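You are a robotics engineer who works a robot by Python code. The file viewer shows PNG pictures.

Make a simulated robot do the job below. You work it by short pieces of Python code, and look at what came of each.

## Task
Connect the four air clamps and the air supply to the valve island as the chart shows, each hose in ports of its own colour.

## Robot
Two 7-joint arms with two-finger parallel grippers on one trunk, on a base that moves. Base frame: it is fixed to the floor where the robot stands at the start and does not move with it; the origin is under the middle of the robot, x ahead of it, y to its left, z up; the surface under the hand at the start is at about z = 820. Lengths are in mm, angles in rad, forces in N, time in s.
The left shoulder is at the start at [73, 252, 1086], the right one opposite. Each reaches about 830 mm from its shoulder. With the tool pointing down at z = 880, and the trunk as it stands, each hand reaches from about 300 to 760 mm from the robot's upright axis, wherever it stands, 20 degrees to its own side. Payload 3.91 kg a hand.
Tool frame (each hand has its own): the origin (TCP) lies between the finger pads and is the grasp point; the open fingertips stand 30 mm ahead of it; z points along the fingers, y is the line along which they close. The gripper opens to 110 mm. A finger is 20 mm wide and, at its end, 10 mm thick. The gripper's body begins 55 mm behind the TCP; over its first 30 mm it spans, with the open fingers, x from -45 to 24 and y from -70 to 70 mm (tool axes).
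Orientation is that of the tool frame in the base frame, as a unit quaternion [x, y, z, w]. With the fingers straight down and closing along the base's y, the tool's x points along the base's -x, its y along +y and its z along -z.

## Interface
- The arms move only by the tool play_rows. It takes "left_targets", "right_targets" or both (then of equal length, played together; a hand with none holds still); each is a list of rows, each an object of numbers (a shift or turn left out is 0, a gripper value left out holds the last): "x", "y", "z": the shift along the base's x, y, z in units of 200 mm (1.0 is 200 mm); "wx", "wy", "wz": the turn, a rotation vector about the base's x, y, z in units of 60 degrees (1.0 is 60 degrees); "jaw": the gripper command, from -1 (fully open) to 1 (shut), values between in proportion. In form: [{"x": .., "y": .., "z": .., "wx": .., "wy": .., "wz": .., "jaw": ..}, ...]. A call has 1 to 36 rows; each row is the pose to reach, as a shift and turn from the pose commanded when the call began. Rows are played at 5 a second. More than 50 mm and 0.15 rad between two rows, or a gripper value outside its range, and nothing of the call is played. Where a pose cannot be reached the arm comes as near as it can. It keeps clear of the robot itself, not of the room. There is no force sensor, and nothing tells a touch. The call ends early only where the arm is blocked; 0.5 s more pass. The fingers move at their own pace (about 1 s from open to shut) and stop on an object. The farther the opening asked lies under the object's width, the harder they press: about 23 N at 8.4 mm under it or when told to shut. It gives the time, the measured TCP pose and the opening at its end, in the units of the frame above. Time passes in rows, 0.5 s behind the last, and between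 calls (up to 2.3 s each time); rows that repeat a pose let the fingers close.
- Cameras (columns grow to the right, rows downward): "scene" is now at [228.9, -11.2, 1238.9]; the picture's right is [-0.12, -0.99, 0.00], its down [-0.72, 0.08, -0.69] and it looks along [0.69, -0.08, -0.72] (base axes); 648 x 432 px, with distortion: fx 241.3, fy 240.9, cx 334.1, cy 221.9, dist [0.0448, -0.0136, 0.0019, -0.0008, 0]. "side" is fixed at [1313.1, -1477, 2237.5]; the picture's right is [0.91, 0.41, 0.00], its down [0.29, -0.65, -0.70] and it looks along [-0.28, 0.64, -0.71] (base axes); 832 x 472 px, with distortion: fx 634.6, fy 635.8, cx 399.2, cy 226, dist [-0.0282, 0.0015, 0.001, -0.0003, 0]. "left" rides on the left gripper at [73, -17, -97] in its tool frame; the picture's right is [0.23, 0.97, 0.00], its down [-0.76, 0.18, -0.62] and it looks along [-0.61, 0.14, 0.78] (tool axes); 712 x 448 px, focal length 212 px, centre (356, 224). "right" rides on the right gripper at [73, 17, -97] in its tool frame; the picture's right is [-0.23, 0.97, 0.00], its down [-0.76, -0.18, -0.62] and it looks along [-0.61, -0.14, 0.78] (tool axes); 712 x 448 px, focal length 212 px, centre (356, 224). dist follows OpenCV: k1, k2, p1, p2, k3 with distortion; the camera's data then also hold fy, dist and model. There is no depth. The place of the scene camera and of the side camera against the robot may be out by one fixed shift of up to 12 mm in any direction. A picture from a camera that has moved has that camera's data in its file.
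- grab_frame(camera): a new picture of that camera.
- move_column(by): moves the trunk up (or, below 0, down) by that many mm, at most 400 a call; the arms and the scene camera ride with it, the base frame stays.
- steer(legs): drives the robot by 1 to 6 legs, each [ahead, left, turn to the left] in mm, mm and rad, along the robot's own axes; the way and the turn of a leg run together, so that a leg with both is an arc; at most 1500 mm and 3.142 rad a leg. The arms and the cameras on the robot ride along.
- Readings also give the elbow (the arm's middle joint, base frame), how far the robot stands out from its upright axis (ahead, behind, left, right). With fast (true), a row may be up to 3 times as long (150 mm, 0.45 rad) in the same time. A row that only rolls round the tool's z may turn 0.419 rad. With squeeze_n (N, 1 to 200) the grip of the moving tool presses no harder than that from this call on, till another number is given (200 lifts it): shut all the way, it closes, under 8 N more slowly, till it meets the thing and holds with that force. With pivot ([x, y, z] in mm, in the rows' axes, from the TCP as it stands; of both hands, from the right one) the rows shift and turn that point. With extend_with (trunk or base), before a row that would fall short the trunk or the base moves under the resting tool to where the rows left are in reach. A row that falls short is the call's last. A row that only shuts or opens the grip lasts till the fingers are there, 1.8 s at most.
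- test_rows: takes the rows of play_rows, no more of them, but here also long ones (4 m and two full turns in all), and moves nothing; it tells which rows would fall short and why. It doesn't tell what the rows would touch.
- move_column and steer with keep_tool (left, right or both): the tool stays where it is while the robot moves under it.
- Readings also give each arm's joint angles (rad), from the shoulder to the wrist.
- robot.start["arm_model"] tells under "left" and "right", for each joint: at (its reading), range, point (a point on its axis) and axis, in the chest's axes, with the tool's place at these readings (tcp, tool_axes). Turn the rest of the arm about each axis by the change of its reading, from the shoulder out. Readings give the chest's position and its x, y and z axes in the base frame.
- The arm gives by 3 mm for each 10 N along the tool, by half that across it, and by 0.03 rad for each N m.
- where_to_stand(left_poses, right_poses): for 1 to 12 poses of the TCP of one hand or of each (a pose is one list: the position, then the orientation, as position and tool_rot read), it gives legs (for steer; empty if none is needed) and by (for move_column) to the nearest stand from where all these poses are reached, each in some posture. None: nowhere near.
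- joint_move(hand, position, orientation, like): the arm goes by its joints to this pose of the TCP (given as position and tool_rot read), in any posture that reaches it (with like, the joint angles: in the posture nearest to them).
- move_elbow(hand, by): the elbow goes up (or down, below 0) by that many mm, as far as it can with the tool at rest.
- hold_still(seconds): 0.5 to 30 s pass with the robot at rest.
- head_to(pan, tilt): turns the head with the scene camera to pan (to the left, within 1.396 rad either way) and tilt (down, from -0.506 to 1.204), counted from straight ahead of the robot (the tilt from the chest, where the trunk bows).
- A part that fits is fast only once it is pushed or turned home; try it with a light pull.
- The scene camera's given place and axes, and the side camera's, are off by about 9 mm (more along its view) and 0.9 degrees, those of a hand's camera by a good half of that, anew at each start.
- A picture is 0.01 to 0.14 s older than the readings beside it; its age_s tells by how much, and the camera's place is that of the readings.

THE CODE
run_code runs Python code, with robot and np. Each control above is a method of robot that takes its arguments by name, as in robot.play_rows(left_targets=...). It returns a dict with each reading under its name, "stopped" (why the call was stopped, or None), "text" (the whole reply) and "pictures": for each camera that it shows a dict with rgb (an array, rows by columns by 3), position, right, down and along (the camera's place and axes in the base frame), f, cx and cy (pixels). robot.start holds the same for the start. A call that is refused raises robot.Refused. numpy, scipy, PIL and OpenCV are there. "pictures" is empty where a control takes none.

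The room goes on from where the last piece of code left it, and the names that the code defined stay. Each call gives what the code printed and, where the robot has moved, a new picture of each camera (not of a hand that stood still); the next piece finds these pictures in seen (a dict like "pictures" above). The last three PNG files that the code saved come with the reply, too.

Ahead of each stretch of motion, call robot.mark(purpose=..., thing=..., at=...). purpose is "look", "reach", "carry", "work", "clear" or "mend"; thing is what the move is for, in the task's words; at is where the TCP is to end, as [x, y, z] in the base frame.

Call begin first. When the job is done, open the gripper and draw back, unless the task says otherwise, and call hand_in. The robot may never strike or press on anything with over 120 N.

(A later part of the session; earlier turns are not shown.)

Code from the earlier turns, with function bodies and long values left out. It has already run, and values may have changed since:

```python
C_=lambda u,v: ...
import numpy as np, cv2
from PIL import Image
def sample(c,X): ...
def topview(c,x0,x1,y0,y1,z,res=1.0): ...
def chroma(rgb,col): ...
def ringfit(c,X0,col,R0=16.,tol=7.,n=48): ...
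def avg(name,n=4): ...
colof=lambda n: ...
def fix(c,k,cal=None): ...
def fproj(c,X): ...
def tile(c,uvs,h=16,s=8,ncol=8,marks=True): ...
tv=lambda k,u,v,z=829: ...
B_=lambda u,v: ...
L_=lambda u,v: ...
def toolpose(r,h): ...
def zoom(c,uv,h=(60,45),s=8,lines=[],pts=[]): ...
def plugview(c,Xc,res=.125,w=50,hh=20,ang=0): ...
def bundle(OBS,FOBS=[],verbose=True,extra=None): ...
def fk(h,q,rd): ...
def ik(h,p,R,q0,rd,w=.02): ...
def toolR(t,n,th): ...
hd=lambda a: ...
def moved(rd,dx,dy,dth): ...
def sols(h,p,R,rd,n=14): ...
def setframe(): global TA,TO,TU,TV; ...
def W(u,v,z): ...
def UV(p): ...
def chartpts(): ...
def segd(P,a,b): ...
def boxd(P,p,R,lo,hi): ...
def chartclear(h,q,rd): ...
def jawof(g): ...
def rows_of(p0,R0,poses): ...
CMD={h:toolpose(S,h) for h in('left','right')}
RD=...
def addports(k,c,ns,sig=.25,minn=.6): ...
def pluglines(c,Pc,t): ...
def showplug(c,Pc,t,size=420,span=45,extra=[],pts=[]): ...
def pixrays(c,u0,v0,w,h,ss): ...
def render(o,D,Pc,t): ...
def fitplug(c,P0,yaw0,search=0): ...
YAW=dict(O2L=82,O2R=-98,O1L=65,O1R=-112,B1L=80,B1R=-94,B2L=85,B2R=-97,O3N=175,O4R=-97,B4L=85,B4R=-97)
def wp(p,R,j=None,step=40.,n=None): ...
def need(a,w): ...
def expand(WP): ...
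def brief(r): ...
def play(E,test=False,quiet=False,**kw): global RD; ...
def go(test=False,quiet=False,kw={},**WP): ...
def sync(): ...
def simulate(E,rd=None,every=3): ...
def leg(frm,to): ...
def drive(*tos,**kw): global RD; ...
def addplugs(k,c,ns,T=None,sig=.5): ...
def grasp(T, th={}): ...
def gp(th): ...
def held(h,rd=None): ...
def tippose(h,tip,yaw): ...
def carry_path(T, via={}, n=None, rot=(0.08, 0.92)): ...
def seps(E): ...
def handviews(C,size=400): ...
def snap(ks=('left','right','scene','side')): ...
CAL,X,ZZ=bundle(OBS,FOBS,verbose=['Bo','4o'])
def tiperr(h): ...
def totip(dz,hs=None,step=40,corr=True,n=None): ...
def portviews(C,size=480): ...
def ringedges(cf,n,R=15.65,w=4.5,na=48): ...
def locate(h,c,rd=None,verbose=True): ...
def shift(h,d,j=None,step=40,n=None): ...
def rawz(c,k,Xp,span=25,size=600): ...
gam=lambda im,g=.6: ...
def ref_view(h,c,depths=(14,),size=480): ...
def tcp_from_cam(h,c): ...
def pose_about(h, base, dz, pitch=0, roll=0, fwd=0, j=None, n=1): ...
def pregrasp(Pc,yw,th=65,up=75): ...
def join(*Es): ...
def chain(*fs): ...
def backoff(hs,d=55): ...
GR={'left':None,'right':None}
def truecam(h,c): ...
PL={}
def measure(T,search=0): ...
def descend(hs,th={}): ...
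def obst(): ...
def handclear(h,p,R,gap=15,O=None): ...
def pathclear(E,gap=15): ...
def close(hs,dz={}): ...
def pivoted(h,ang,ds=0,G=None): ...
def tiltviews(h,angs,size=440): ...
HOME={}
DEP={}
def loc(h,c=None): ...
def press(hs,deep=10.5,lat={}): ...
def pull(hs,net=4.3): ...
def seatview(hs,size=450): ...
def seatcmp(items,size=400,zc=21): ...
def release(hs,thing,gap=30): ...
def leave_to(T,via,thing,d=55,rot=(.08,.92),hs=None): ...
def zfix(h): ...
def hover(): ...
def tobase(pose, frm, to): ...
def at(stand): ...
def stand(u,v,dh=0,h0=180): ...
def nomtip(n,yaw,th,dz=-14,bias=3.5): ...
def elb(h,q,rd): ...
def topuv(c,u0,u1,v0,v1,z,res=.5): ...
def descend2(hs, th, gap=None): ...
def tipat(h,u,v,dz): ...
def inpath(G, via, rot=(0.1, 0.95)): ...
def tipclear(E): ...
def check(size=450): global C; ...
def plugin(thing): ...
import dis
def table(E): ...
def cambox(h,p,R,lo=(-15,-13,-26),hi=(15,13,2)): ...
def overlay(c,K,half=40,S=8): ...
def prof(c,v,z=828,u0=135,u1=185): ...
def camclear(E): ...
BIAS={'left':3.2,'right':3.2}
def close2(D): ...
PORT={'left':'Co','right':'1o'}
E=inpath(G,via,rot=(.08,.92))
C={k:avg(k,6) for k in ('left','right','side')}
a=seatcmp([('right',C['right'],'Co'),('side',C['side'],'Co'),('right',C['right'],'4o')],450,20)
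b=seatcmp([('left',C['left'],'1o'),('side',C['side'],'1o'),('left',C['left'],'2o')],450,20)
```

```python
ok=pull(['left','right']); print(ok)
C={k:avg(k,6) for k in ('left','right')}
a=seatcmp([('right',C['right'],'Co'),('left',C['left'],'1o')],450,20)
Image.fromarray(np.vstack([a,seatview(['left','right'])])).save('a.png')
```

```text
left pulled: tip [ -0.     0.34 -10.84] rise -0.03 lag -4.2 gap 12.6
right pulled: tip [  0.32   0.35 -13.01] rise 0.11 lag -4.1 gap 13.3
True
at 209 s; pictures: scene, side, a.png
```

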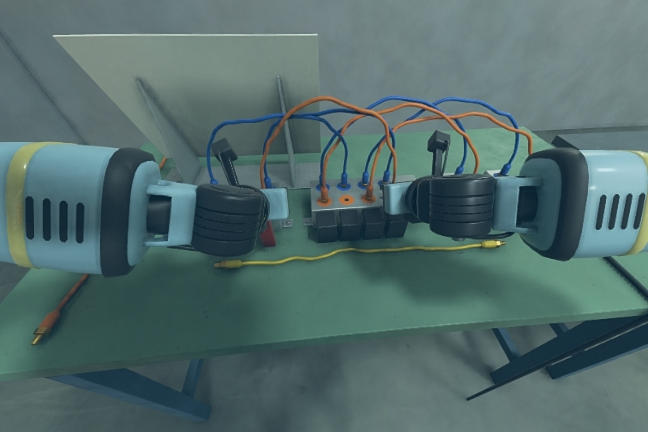

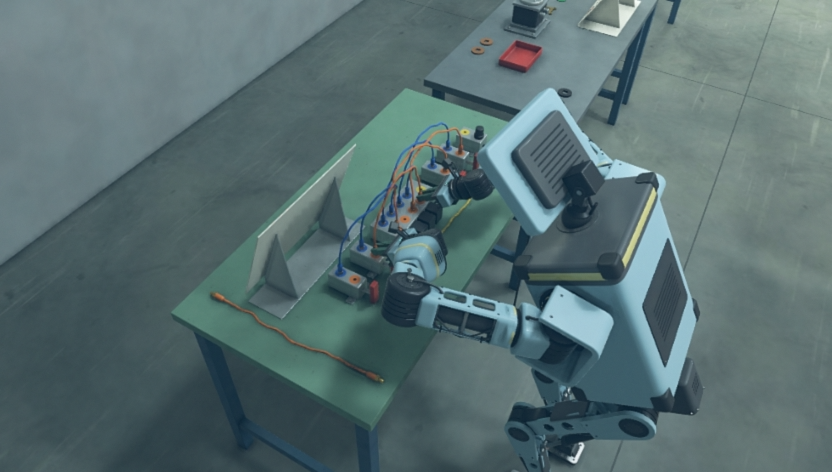

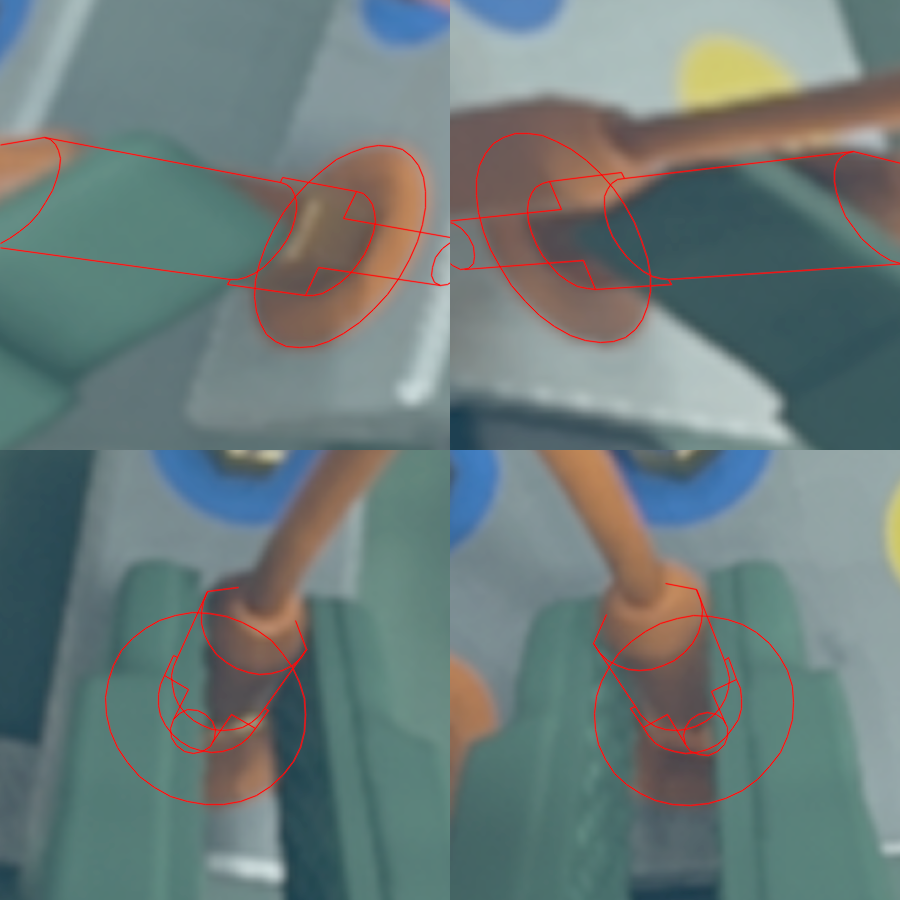

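```python
release(['left','right'],'orange hose (valve 1 to clamp C)',gap=28)
print({k:v for k,v in RD.items() if k not in('pictures','text')})
print(robot.start['text'][:3000])
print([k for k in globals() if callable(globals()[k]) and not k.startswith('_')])
```

```text
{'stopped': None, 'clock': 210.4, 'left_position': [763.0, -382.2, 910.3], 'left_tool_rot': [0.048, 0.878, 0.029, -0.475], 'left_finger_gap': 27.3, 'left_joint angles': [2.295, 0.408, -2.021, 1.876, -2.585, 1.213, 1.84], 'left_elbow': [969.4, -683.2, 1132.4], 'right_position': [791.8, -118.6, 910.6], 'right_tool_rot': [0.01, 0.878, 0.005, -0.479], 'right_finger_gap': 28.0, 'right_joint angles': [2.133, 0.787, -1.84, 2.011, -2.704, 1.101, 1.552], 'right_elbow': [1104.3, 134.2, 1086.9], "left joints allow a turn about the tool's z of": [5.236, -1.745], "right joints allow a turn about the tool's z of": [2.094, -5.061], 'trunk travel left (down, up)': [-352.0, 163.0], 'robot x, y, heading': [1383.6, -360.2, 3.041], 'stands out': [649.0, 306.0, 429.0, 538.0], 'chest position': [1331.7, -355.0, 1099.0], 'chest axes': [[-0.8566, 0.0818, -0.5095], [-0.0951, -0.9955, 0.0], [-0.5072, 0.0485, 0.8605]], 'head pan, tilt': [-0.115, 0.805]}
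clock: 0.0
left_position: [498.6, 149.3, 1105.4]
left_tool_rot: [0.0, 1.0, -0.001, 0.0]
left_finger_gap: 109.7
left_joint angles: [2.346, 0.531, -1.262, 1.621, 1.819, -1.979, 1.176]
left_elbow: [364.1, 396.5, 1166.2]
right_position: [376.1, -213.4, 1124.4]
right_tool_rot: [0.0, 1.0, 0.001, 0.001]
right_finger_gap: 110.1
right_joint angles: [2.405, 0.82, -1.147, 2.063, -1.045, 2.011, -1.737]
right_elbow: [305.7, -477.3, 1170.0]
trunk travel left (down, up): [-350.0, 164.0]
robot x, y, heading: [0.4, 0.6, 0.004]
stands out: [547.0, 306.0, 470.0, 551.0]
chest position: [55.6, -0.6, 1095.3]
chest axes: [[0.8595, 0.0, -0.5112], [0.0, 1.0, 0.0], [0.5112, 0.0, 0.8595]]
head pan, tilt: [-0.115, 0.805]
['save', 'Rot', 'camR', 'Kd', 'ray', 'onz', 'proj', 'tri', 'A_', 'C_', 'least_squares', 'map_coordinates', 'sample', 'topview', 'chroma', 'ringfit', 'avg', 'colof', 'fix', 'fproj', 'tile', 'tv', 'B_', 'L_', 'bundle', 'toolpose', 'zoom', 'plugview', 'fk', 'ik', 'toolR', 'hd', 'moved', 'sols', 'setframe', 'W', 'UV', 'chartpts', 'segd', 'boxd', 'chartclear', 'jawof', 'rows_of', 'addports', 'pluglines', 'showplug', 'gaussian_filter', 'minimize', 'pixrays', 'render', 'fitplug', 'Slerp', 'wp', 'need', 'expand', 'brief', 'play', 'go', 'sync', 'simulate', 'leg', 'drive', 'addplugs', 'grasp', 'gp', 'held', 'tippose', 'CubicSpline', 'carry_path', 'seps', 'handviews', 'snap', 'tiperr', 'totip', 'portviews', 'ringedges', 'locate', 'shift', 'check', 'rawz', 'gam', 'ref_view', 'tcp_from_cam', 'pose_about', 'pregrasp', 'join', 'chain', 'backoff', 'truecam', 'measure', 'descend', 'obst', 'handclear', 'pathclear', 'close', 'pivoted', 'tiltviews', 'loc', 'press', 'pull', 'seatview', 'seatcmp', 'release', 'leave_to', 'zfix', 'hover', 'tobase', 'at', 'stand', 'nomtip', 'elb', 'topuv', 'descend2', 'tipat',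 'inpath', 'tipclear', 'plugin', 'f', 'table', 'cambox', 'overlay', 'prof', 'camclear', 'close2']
at 210 s; pictures: scene, right, left, side
```

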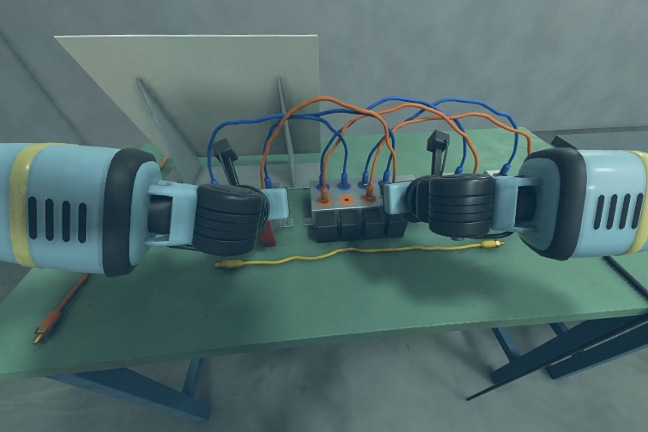

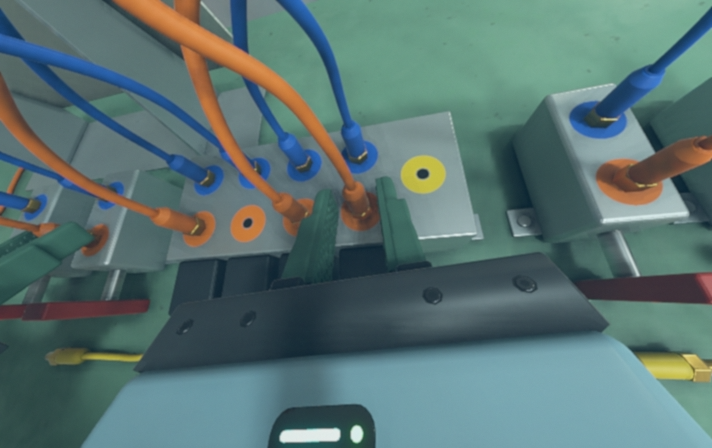

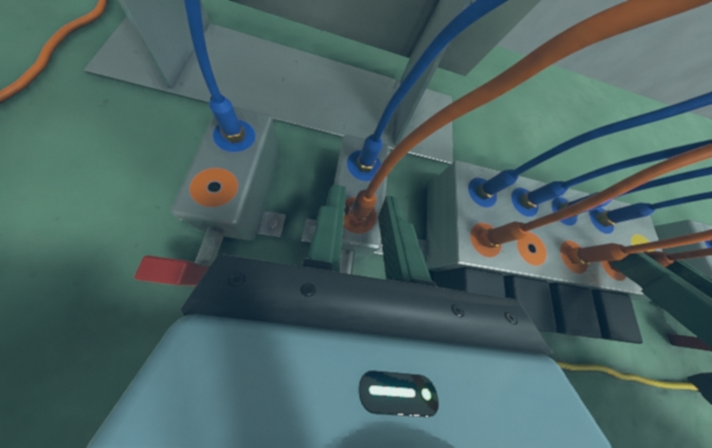

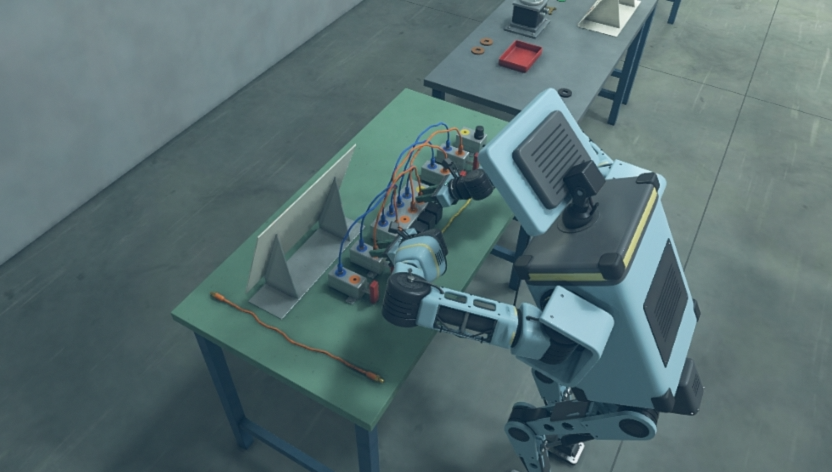

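```python
def arc(a,b,n=20):
    f,l,t=leg(a,b); out=[]
    for s in np.linspace(0,1,n):
        w=t*s
        if abs(t)<1e-6: d=np.array([f,l])*s
        else: d=np.array([[np.sin(w),-(1-np.cos(w))],[1-np.cos(w),np.sin(w)]])@[f,l]/t
        c,sn=np.cos(a[2]),np.sin(a[2]); out.append((a[0]+c*d[0]-sn*d[1],a[1]+sn*d[0]+c*d[1],a[2]+w))
    return out
def tabledist(p):
    u,v=UV(np.array([p[0],p[1],0.]))[:2]; return np.hypot(max(-353-u,0,u-301),max(-696-v,0,v-597))
S0=tuple(RD['robot x, y, heading']); 
for name,(Sm,S4) in {'a':(stand(700,-700,-2),stand(170,-1090,90,0)),'b':(stand(700,-720,-5),stand(260,-1090,98,0)),'c':(stand(700,-720,-5),stand(340,-1090,105,0))}.items():
    A=arc(S0,Sm)+arc(Sm,S4); print(name,leg(S0,Sm),leg(Sm,S4),np.round(A[-1],2),np.round(S4,2),round(min(map(tabledist,A))))
    rd=at(S4)
    for n,h,P_,yw,q0 in(('O3F','right',X['O3F'],YAW['O3F'],[2.43,.2,-2.02,1.4,-1.5,1.74,-.3]),('drawn','right',W(520,-600,828),YAW['O3F'],[2.43,.6,-2.02,1.63,-1.6,1.74,-.59]),('O3N','left',W(30,-586,828),YAW['O3N'],[2.5,.27,-2.1,1.5,-1.4,1.7,-.5])):
        for up in (80,0):
            p,R,j=pregrasp(P_,yw,57,up); q,e=ik(h,p,R,np.array(q0),rd)[:2]; print('  ',n,up,np.round(e,2),np.round(q,2))
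```

```text
a [-22.697131721140074, 527.45587095065, -0.044858750779584344] [96.87100625075766, 720.9705019924569, -1.5358897417550104] [  771.61 -1215.56     1.46] [  771.61 -1215.56     1.46] 372
   O3F 80 0.0 [ 2.37  0.03 -1.92  1.4  -1.4   1.85 -0.27]
   O3F 0 0.0 [ 2.24 -0.   -2.    1.36 -1.48  1.74 -0.24]
   drawn 80 0.0 [ 2.5   0.8  -2.08  1.9  -1.67  1.78 -0.53]
   drawn 0 0.0 [ 2.35  0.77 -2.14  1.87 -1.78  1.66 -0.46]
   O3N 80 0.0 [ 2.48  0.18 -2.05  1.59 -1.36  1.73 -0.32]
   O3N 0 0.0 [ 2.35  0.14 -2.14  1.56 -1.45  1.61 -0.27]
b [-37.281109427346166, 546.8372074169995, -0.09721862833941453] [69.59370864180126, 616.6316184543495, -1.3439035240356338] [  861.06 -1225.49     1.6 ] [  861.06 -1225.49     1.6 ] 376
   O3F 80 0.0 [ 2.36 -0.04 -1.94  1.27 -1.31  1.87 -0.19]
   O3F 0 0.0 [ 2.2  -0.06 -1.97  1.24 -1.43  1.79 -0.16]
   drawn 80 0.0 [ 2.5   0.78 -2.06  1.99 -1.55  1.83 -0.29]
   drawn 0 0.0 [ 2.35  0.75 -2.12  1.96 -1.68  1.71 -0.23]
   O3N 80 0.0 [ 2.5   0.21 -2.09  1.58 -1.44  1.67 -0.49]
   O3N 0 0.0 [ 2.36  0.18 -2.16  1.55 -1.54  1.57 -0.43]
c [-37.281109427346166, 546.8372074169995, -0.09721862833941453] [40.411400882446806, 548.310267275649, -1.2217304763960308] [  940.58 -1234.31     1.72] [  940.58 -1234.31     1.72] 383
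   O3F 80 0.0 [ 2.33 -0.12 -1.93  1.09 -1.28  1.91 -0.17]
   O3F 0 0.0 [ 2.17 -0.14 -1.96  1.05 -1.39  1.83 -0.15]
   drawn 80 0.0 [ 2.51  0.73 -2.06  2.02 -1.44  1.83 -0.1 ]
   drawn 0 0.0 [ 2.34  0.7  -2.11  1.99 -1.59  1.73 -0.05]
   O3N 80 0.0 [ 2.49  0.22 -2.11  1.51 -1.52  1.62 -0.67]
   O3N 0 0.0 [ 2.35  0.19 -2.18  1.48 -1.6   1.52 -0.61]
at 210 s; pictures: none, as the robot has not moved
```

```python
Sm,S4=stand(700,-720,-5),stand(260,-1090,98,0)
TD={'right':pregrasp(X['O3F'],YAW['O3F'],57,85),'left':pregrasp(W(-130,-720,828),YAW['O3N'],57,100)}
T={h:tobase(TD[h],S0,S4) for h in TD}
print({h:UV(T[h][0]).round() for h in T})
via={'left':[W(175,-340,950)],'right':[W(160,-35,935)]}
E=leave_to(T,via,'',d=60,rot=(.12,.95)); camclear(E); table(E); play(E,test=True)
print([round(np.linalg.norm((a[0]-190*a[1][:,2])-(b[0]-190*b[1][:,2]))) for a,b in zip(E['left'],E['right'])])
A=arc(S0,Sm,10)+arc(Sm,S4,14)
Ed={h:[tobase(T[h],s,S0) for s in A] for h in T}; pathclear(Ed,36); camclear(Ed)
print([np.round(UV(p)[:2]).tolist() for p,R,j in Ed['left']][::3],[np.round(UV(p)[:2]).tolist() for p,R,j in Ed['right']][::3])
```

```text
{'right': array([ 178., -140.,  937.]), 'left': array([ 268., -500.,  952.])}
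right ik err 0.0 end q [ 2.32 -0.03 -1.85  1.27 -1.38  1.93 -0.18] elbow [1010. -109. 1150.] chart {'up': 348, 'fore': 202, 'wrist': 204, 'body': 212, 'cam': 220}
left ik err 0.0 end q [ 2.75  0.81 -2.26  2.22 -1.59  1.69 -0.47] elbow [1062. -808. 1222.] chart {'up': 337, 'fore': 290, 'wrist': 266, 'body': 254, 'cam': 225}
right {'blocks': [96, 125, 45, 59], 'lever': [102, 107, 119, 112], 'knob': [311, 325, 344, 336], 'plugs': [74, 99, 37, 63]}
left {'blocks': [105, 135, 55, 80], 'lever': [83, 113, 22, 36], 'knob': [581, 592, 614, 607], 'plugs': [123, 153, 39, 65]}
right cam {'blocks': 110, 'lever': 69, 'knob': 357, 'plugs': 87}
left cam {'blocks': 163, 'lever': 131, 'knob': 656, 'plugs': 129}
right
  tcp [ 85.   3. 917.] tip [ 60.   1. 901.] cam [ 125.   24. 1031.] None
  tcp [103.   5. 929.] tip [ 78.   2. 912.] cam [ 143.   25. 1043.] None
  tcp [120.   6. 940.] tip [ 95.   4. 924.] cam [ 160.   27. 1054.] None
  tcp [125.   4. 941.] tip [100.   2. 925.] cam [ 165.   25. 1055.] 0.35
  tcp [131.   2. 942.] tip [106.   0. 926.] cam [ 171.   23. 1056.] 0.35
  tcp [137.   0. 945.] tip [113.  -2. 927.] cam [ 170.   16. 1062.] 0.35
  tcp [143.  -3. 948.] tip [121.  -5. 928.] cam [ 166.    7. 1068.] 0.35
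  tcp [149.  -6. 951.] tip [128.  -9. 929.] cam [ 162.   -4. 1073.] 0.35
  tcp [155. -10. 954.] tip [136. -12. 930.] cam [ 159.  -17. 1076.] 0.35
  tcp [160. -16. 956.] tip [144. -17. 931.] cam [ 155.  -31. 1077.] 0.35
  tcp [165. -22. 958.] tip [151. -23. 932.] cam [ 153.  -47. 1077.] 0.35
  tcp [170. -30. 959.] tip [157. -30. 931.] cam [ 150.  -64. 1074.] 0.35
  tcp [173. -39. 959.] tip [163. -38. 931.] cam [ 147.  -83. 1070.] 0.35
  tcp [175. -50. 958.] tip [167. -47. 929.] cam [ 144. -104. 1063.] 0.35
  tcp [177. -61. 956.] tip [170. -57. 927.] cam [ 142. -125. 1055.] 0.35
  tcp [178. -74. 954.] tip [173. -67. 925.] cam [ 140. -146. 1045.] 0.35
  tcp [178. -86. 952.] tip [175. -78. 923.] cam [ 138. -168. 1034.] 0.35
  tcp [178. -98. 949.] tip [177. -88. 920.] cam [ 138. -189. 1021.] 0.35
  tcp [ 178. -111.  945.] tip [178. -98. 918.] cam [ 139. -208. 1008.] 0.35
  tcp [ 178. -122.  942.] tip [ 179. -108.  916.] cam [ 141. -226.  995.] 0.35
  tcp [ 177. -132.  939.] tip [ 180. -116.  914.] cam [ 144. -242.  981.] 0.35
  tcp [ 178. -140.  937.] tip [ 180. -123.  912.] cam [ 144. -250.  978.] 0.35
left
  tcp [  86. -265.  921.] tip [  61. -265.  904.] cam [ 128. -282. 1035.] None
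  tcp [ 104. -265.  932.] tip [  79. -265.  916.] cam [ 145. -282. 1046.] None
  tcp [ 121. -265.  944.] tip [  96. -265.  927.] cam [ 163. -282. 1058.] None
  tcp [ 127. -269.  946.] tip [ 101. -269.  929.] cam [ 168. -286. 1060.] 0.35
  tcp [ 133. -273.  948.] tip [ 107. -273.  932.] cam [ 174. -290. 1062.] 0.35
  tcp [ 139. -278.  952.] tip [ 114. -278.  934.] cam [ 173. -291. 1069.] 0.35
  tcp [ 145. -285.  956.] tip [ 122. -284.  937.] cam [ 170. -290. 1076.] 0.35
  tcp [ 152. -292.  960.] tip [ 130. -291.  939.] cam [ 168. -289. 1082.] 0.35
  tcp [ 159. -300.  964.] tip [ 139. -299.  942.] cam [ 167. -288. 1086.] 0.35
  tcp [ 167. -309.  968.] tip [ 149. -309.  944.] cam [ 168. -287. 1088.] 0.35
  tcp [ 175. -320.  971.] tip [ 159. -320.  945.] cam [ 169. -288. 1089.] 0.35
  tcp [ 183. -333.  972.] tip [ 169. -334.  946.] cam [ 173. -291. 1087.] 0.35
  tcp [ 192. -348.  973.] tip [ 180. -350.  946.] cam [ 177. -295. 1083.] 0.35
  tcp [ 202. -364.  973.] tip [ 191. -368.  945.] cam [ 183. -302. 1077.] 0.35
  tcp [ 211. -382.  972.] tip [ 202. -387.  944.] cam [ 191. -310. 1068.] 0.35
  tcp [ 220. -401.  970.] tip [ 213. -408.  941.] cam [ 200. -319. 1059.] 0.35
  tcp [ 229. -420.  967.] tip [ 224. -429.  939.] cam [ 210. -330. 1047.] 0.35
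  tcp [ 238. -439.  964.] tip [ 234. -449.  936.] cam [ 222. -340. 1035.] 0.35
  tcp [ 247. -456.  961.] tip [ 243. -469.  934.] cam [ 233. -351. 1022.] 0.35
  tcp [ 254. -472.  957.] tip [ 252. -487.  931.] cam [ 246. -362. 1009.] 0.35
  tcp [ 261. -487.  954.] tip [ 259. -503.  929.] cam [ 259. -372.  996.] 0.35
  tcp [ 268. -500.  952.] tip [ 266. -517.  927.] cam [ 266. -385.  993.] 0.35
22 rows: every row is in reach
[282, 284, 285, 287, 289, 297, 304, 308, 309, 308, 303, 296, 287, 277, 266, 253, 240, 227, 214, 201, 189, 196]
right {'blocks': [100, 123, 51, 64], 'lever': [74, 95, 46, 45], 'knob': [507, 526, 493, 504], 'plugs': [76, 88, 95, 87]}
left {'blocks': [182, 197, 208, 202], 'lever': [137, 150, 170, 162], 'knob': [817, 797, 880, 851], 'plugs': [220, 228, 263, 254]}
right cam {'blocks': 110, 'lever': 69, 'knob': 624, 'plugs': 87}
left cam {'blocks': 212, 'lever': 159, 'knob': 758, 'plugs': 231}
[[268.0, -500.0], [269.0, -669.0], [264.0, -838.0], [254.0, -1006.0], [177.0, -999.0], [67.0, -960.0], [-26.0, -889.0], [-92.0, -793.0]] [[178.0, -140.0], [191.0, -306.0], [198.0, -472.0], [200.0, -638.0], [199.0, -628.0], [201.0, -613.0], [208.0, -600.0], [218.0, -589.0]]
at 210 s; pictures: scene, side
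```

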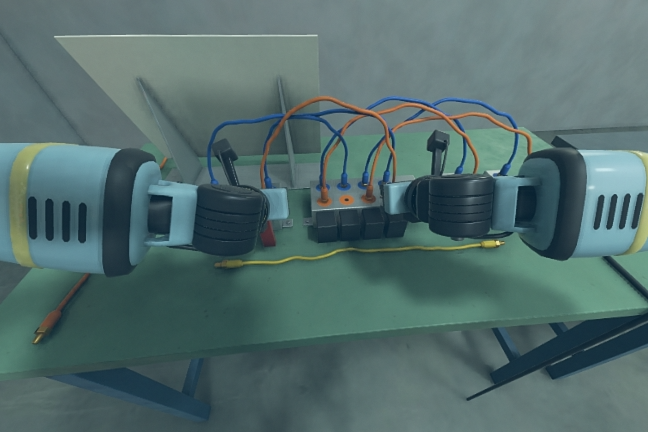

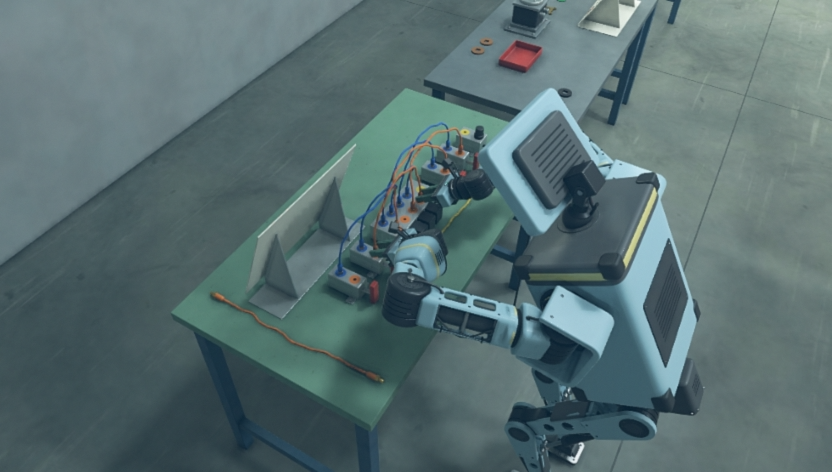

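```python
robot.mark(purpose='reach',thing='orange hose (valve 3 to clamp D)',at=TD['right'][0].round(1).tolist())
play(E)
C=snap(('scene','side'))
a=seatcmp([('scene',C['scene'],n) for n in('Co','1o','Db','3b')],300,20); Image.fromarray(a).save('b.png')
drive(Sm,S4)
print(UV(np.array(list(RD['robot x, y, heading'][:2])+[0])),np.degrees(RD['robot x, y, heading'][2])-TA,{h:UV(CMD[h][0]).round() for h in CMD})
a=measure({'right':(X['O3F'],YAW['O3F'])},search=10); Image.fromarray(gam(a,.7)).save('a.png'); print(UV(PL['right']['P']))
```

```text
t=215.4 stopped=None
 left p=[ 934.1 -639.   951.6] err=[ 0.06  1.33 -0.26] rot=[ 0.16  0.04 -0.06] gap=35.6 q=[2.667, 0.85, -2.143, 2.222, -1.616, 1.766, -0.469] el=[1060. -817. 1201.]
 right p=[ 883.2 -271.2  936.5] err=[-1.19  0.65 -0.36] rot=[-0.05 -0.34 -0.09] gap=35.9 q=[2.433, -0.065, -2.021, 1.276, -1.218, 1.808, -0.22] el=[1018. -120. 1182.]
 base [1383.6, -360.2, 3.041] chest [1331.6, -354.7, 1098.5]
t=226.1 stopped=None
 left p=[ 538.  -813.1  951.8] err=[0. 0. 0.] rot=[0. 0. 0.] gap=35.6 q=[2.667, 0.852, -2.142, 2.22, -1.614, 1.768, -0.469] el=[ 377. -956. 1200.]
 right p=[ 898.2 -719.   937.4] err=[0. 0. 0.] rot=[0. 0. 0.] gap=35.9 q=[2.433, -0.063, -2.021, 1.278, -1.218, 1.806, -0.22] el=[1065. -834. 1179.]
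 base [867.5, -1228.6, 1.593] chest [866.4, -1174.4, 1096.5]
[  266.74 -1092.38     0.  ] 97.6059283589562 {'left': array([-107., -716.,  952.]), 'right': array([ 241., -583.,  937.])}
right plug [ 894.01 -719.43  828.  ] off [-0.97  1.02] yaw -5.5 true-cmd [-1.12 -0.33 -0.01]
[ 236.92 -583.39  828.  ]
at 226 s; pictures: scene, right, left, side, b.png, a.png
```

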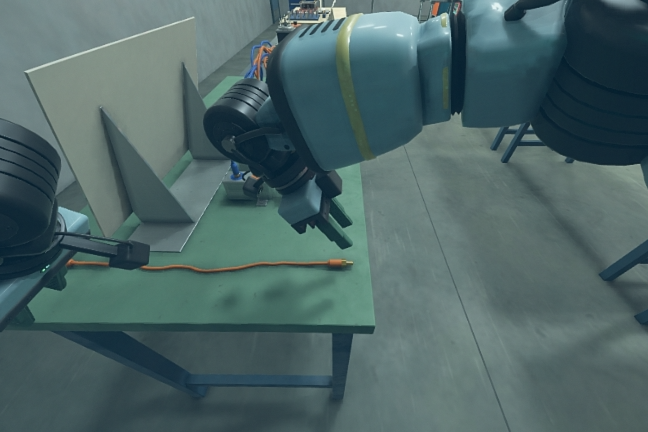

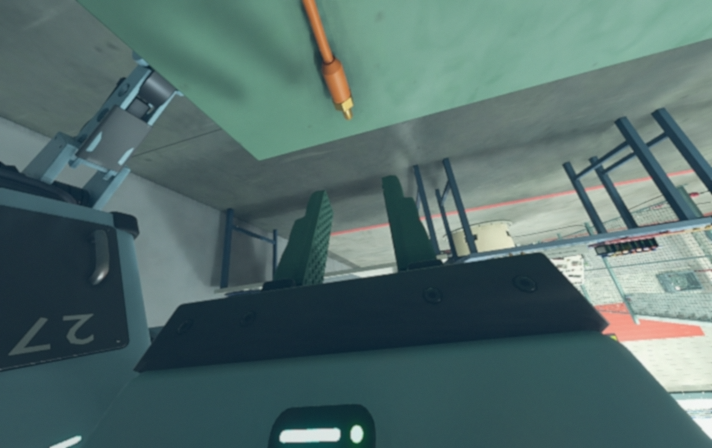

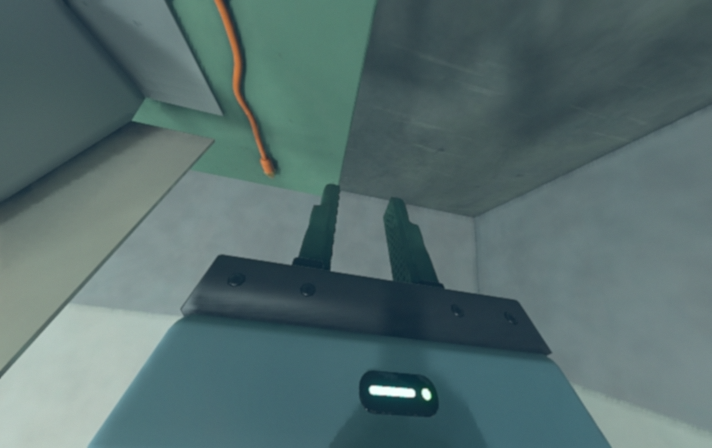

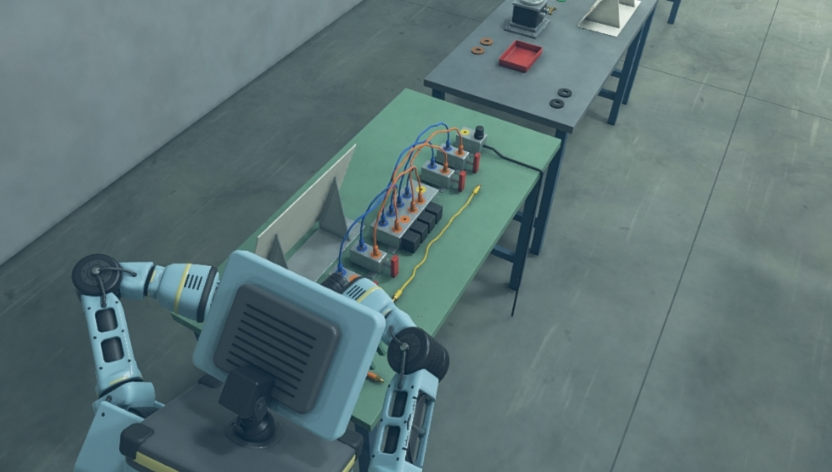

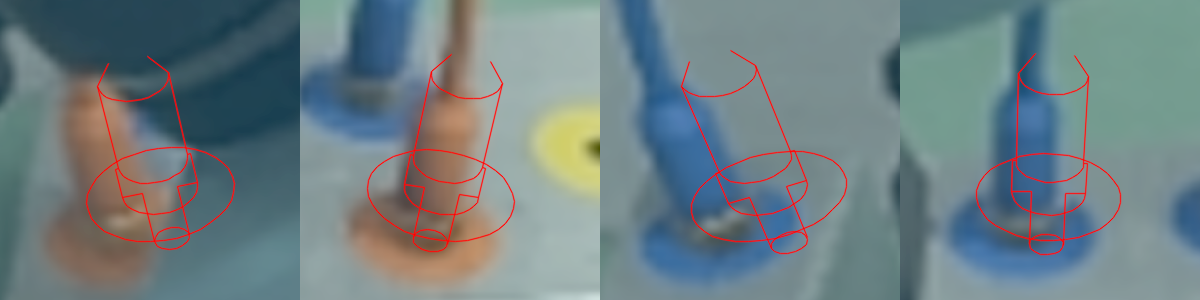

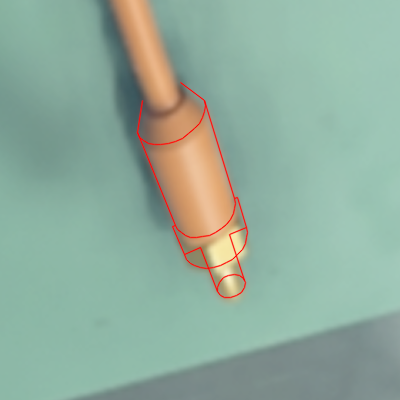

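```python
TH={'left':57,'right':57}
a=descend(['right'],TH,gap=26); Image.fromarray(gam(a,.7)).save('a.png'); print(zfix('right'),GR['right'])
```

```text
t=227.6 stopped=None
 left p=[ 538.5 -813.4  952. ] err=[ 0.5 -0.3  0.2] rot=[-0.08 -0.03  0.15] gap=35.6 q=[2.667, 0.852, -2.142, 2.22, -1.614, 1.768, -0.469] el=[ 379. -956. 1198.]
 right p=[ 880.9 -718.2  851.8] err=[-0.14 -0.46  0.34] rot=[ 0.24 -0.04 -0.17] gap=26.0 q=[2.274, -0.147, -2.089, 1.194, -1.319, 1.705, -0.218] el=[1037. -829. 1127.]
 base [867.7, -1228.7, 1.593] chest [866.9, -1174.7, 1096.5]
right in hand by pose [ 1.5   0.09 26.89] by sight [ 1.21  0.7  26.44] t [-0.84  0.    0.54] corner z 820.8 yaw2 -5.7
0.0 (array([ 1.36,  0.  , 26.67]), array([-0.84,  0.  ,  0.54]))
at 228 s; pictures: scene, right, side, a.png
```

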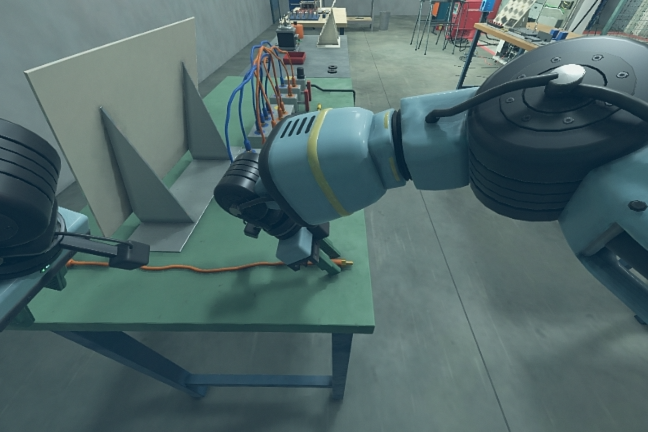

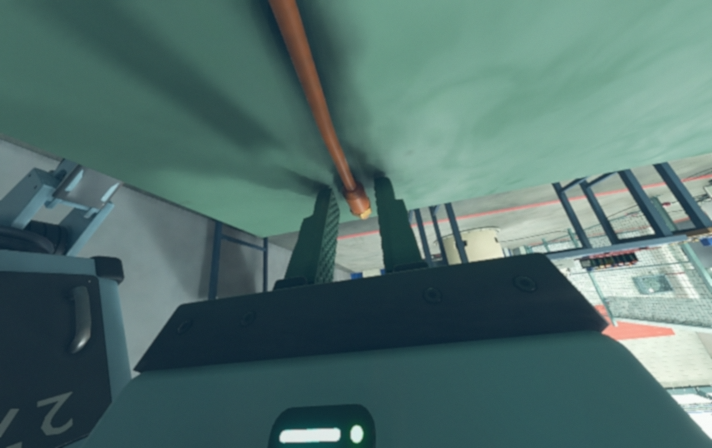

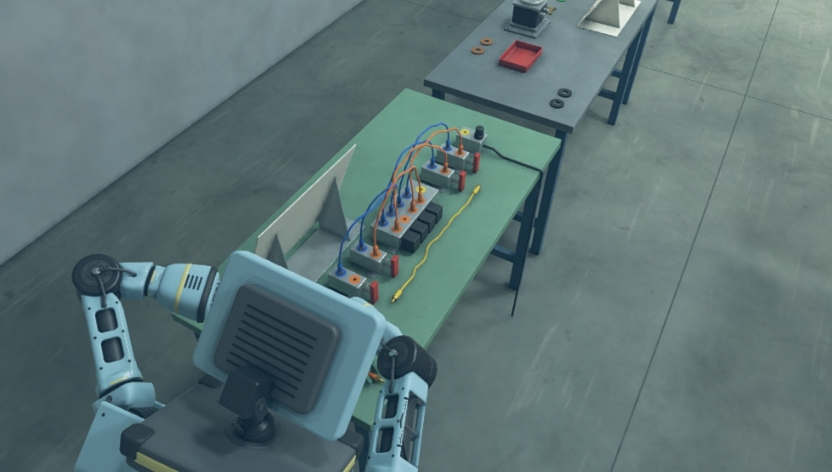

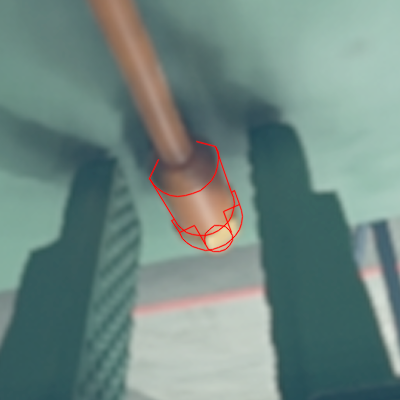

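```python
close2({'right':-0.5*hd(PL['right']['yaw'])})
assert RD['right_finger_gap']<14.2
pR,RR=CMD['right'][:2]; gR=GR['right'][0]
T={'right':(W(462,-588,885)-RR@gR,RR,None),'left':pregrasp(W(-30,-588,828),YAW['O3N'],57,80)}
via={'right':[W(262,-584,856),W(360,-586,880)],'left':[W(-85,-690,926),W(-50,-630,918)]}
E=carry_path(T,via); simulate(E); pathclear(E,36)
print([round(np.linalg.norm((a[0]-190*a[1][:,2])-(b[0]-190*b[1][:,2]))) for a,b in zip(E['left'],E['right'])]); play(E,test=True)
```

```text
right gap 12.8 [ 0.94  0.   26.94]
right ik err 0.0 end q [ 2.54  0.49 -2.19  1.86 -1.43  1.66 -0.25] elbow [1248. -865. 1199.] chart {'up': 453, 'fore': 229, 'wrist': 201, 'body': 300, 'cam': 253}
left ik err 0.0 end q [ 2.48  0.42 -2.06  1.67 -1.56  1.71 -0.56] elbow [ 496. -867. 1187.] chart {'up': 176, 'fore': 63, 'wrist': 112, 'body': 85, 'cam': 189}
right {'blocks': [156, 156, 220, 195], 'lever': [138, 142, 198, 178], 'knob': [894, 898, 942, 930], 'plugs': [205, 192, 278, 248]}
left {'blocks': [154, 171, 169, 166], 'lever': [167, 174, 212, 201], 'knob': [896, 902, 938, 930], 'plugs': [149, 166, 181, 173]}
[198, 185, 173, 165, 171, 191, 217, 241, 261]
9 rows: every row is in reach
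at 228 s; pictures: scene, right, side
```

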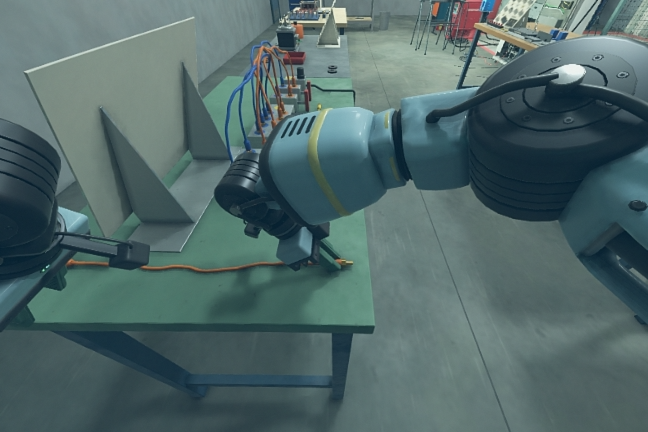

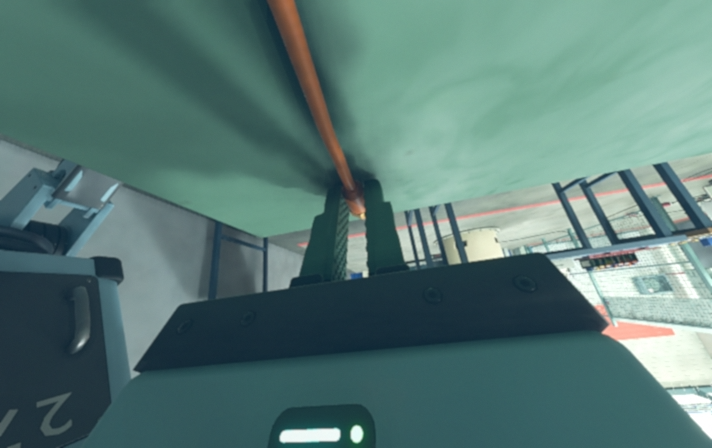

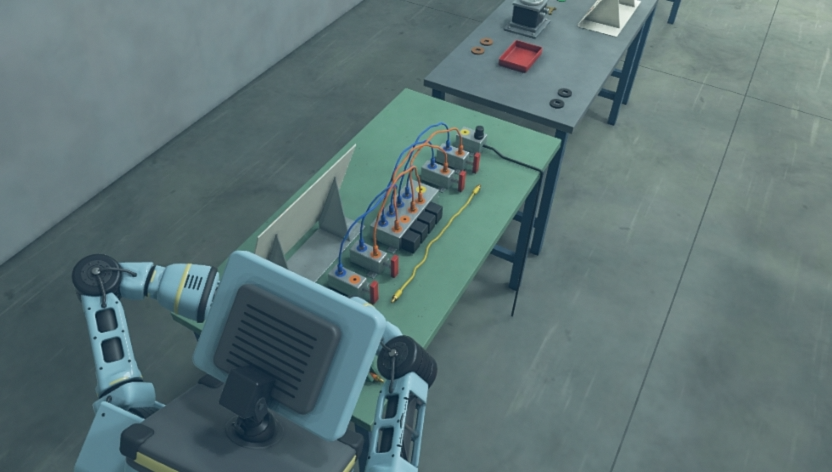

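```python
T={'right':(W(490,-588,885)-RR@gR,RR,None),'left':pregrasp(W(-2,-588,828),YAW['O3N'],57,80)}
via={'right':[W(285,-584,860),W(395,-586,882)],'left':[W(-108,-704,926),W(-58,-648,920)]}
E=carry_path(T,via); simulate(E)
d=[round(np.linalg.norm((a[0]-190*a[1][:,2])-(b[0]-190*b[1][:,2]))) for a,b in zip(E['left'],E['right'])]; print(d); assert min(d)>180
play(E,test=True)
robot.mark(purpose='carry',thing='orange hose (valve 3 to clamp D)',at=T['right'][0].round(1).tolist())
play(E)
cf=truecam('left',avg('left'))
cf=cf if isinstance(cf,dict) else [k for k in cf if isinstance(k,dict)][0]
Image.fromarray(gam(topuv(cf,-80,80,-680,-500,828,.25),.7)).save('b.png')
a=measure({'left':(W(-2,-588,828),YAW['O3N'])},search=14); Image.fromarray(gam(a,.7)).save('a.png'); print(UV(PL['left']['P']))
```

```text
right ik err 0.0 end q [ 2.57  0.57 -2.22  1.9  -1.47  1.65 -0.28] elbow [1271. -877. 1200.] chart {'up': 439, 'fore': 221, 'wrist': 195, 'body': 294, 'cam': 247}
left ik err 0.0 end q [ 2.46  0.35 -2.04  1.65 -1.53  1.72 -0.52] elbow [ 517. -860. 1186.] chart {'up': 163, 'fore': 75, 'wrist': 118, 'body': 88, 'cam': 182}
[208, 208, 209, 212, 217, 227, 237, 246, 254, 261]
10 rows: every row is in reach
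t=230.8 stopped=None
 left p=[ 666.7 -697.1  931.6] err=[-0.24  1.76 -0.26] rot=[-0.2  -0.18  0.05] gap=35.6 q=[2.457, 0.354, -2.039, 1.644, -1.536, 1.724, -0.522] el=[ 518. -861. 1188.]
 right p=[1131.6 -751.6  907.8] err=[ 0.38 -1.   -0.3 ] rot=[-0.07  0.09  0.09] gap=12.7 q=[2.564, 0.569, -2.227, 1.908, -1.468, 1.644, -0.274] el=[1272. -877. 1201.]
 base [867.7, -1228.7, 1.593] chest [867.8, -1174.6, 1096.9]
left plug [ 650.07 -701.77  828.  ] off [-5.98 -4.12] yaw 175.0 true-cmd [-0.29  0.97  0.01]
[  -7.48 -592.76  828.  ]
at 232 s; pictures: scene, right, left, side, b.png, a.png
```

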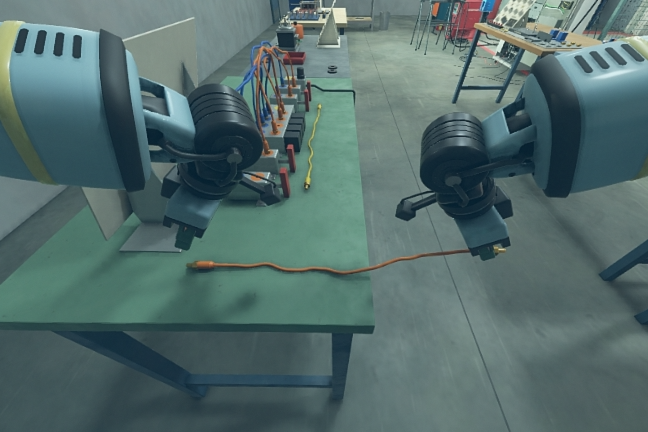

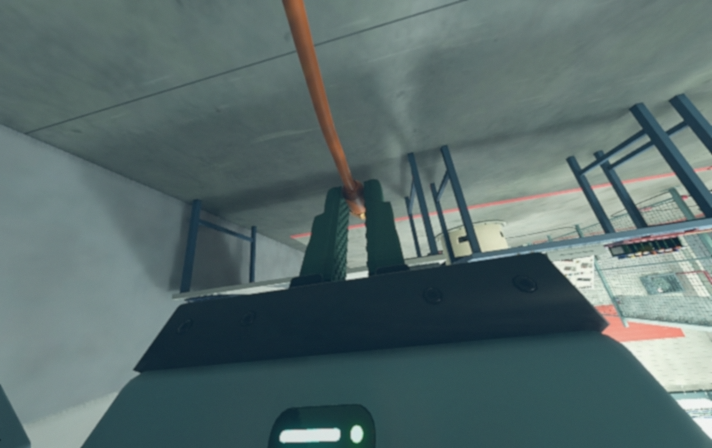

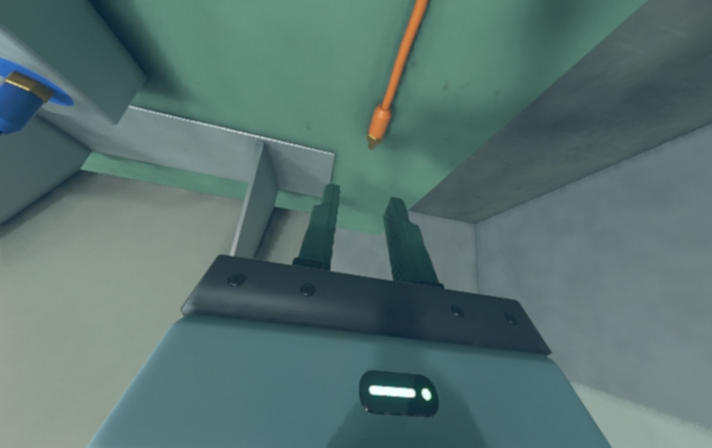

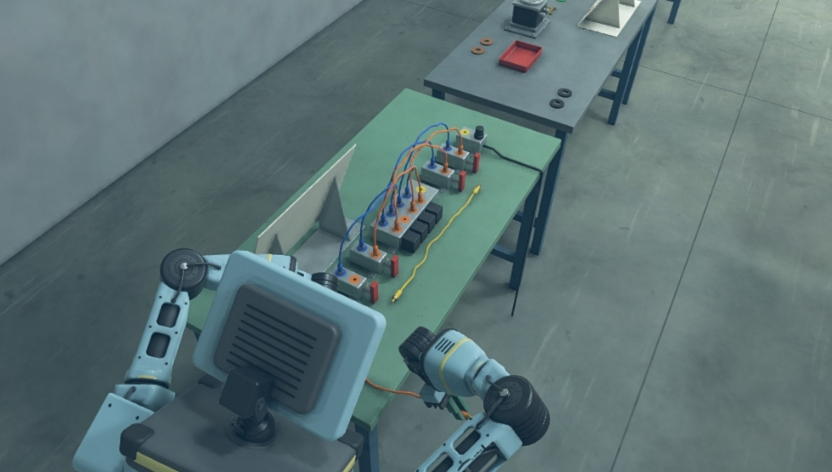

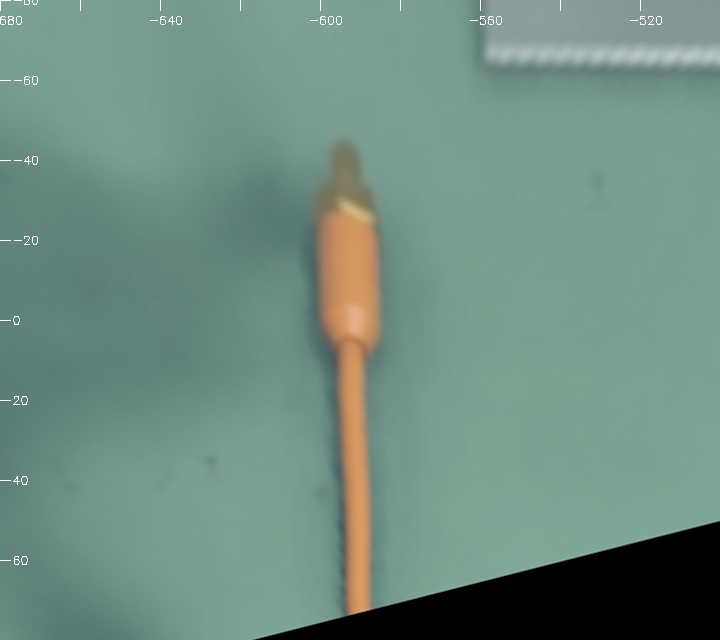

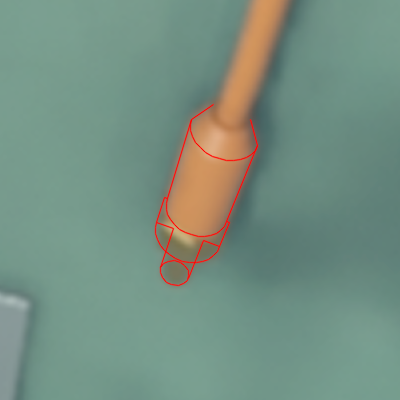

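```python
pg=pregrasp(PL['left']['P'],PL['left']['yaw'],57,0); simulate({'left':[pg]})
robot.mark(purpose='reach',thing='orange hose (valve 3 to clamp D)',at=pg[0].round(1).tolist())
BIAS['left']=2.8
a=descend(['left'],TH,gap=26); Image.fromarray(gam(a,.7)).save('a.png'); print(zfix('left'),GR['left'])
```

```text
left ik err 0.0 end q [ 2.33  0.34 -2.11  1.64 -1.63  1.63 -0.44] elbow [ 520. -848. 1143.] chart {'up': 145, 'fore': 78, 'wrist': 162, 'body': 149, 'cam': 251}
t=233.2 stopped=None
 left p=[ 665.  -702.7  850.8] err=[ 0.94  1.24 -0.65] rot=[-0.22  0.03 -0.18] gap=25.6 q=[2.318, 0.335, -2.094, 1.628, -1.632, 1.635, -0.438] el=[ 523. -846. 1145.]
 right p=[1131.2 -751.6  907.9] err=[-0.02 -1.   -0.2 ] rot=[-0.18  0.09  0.06] gap=12.7 q=[2.564, 0.569, -2.227, 1.908, -1.468, 1.644, -0.274] el=[1272. -877. 1201.]
 base [867.7, -1228.7, 1.593] chest [867.7, -1174.6, 1096.9]
left in hand by pose [ 0.54 -0.04 28.08] by sight [ 0.48  0.28 27.98] t [-0.84  0.    0.55] corner z 821.2 yaw2 176.0
0.0 (array([ 0.51,  0.  , 28.03]), array([-0.84,  0.  ,  0.55]))
at 233 s; pictures: scene, left, side, a.png
```

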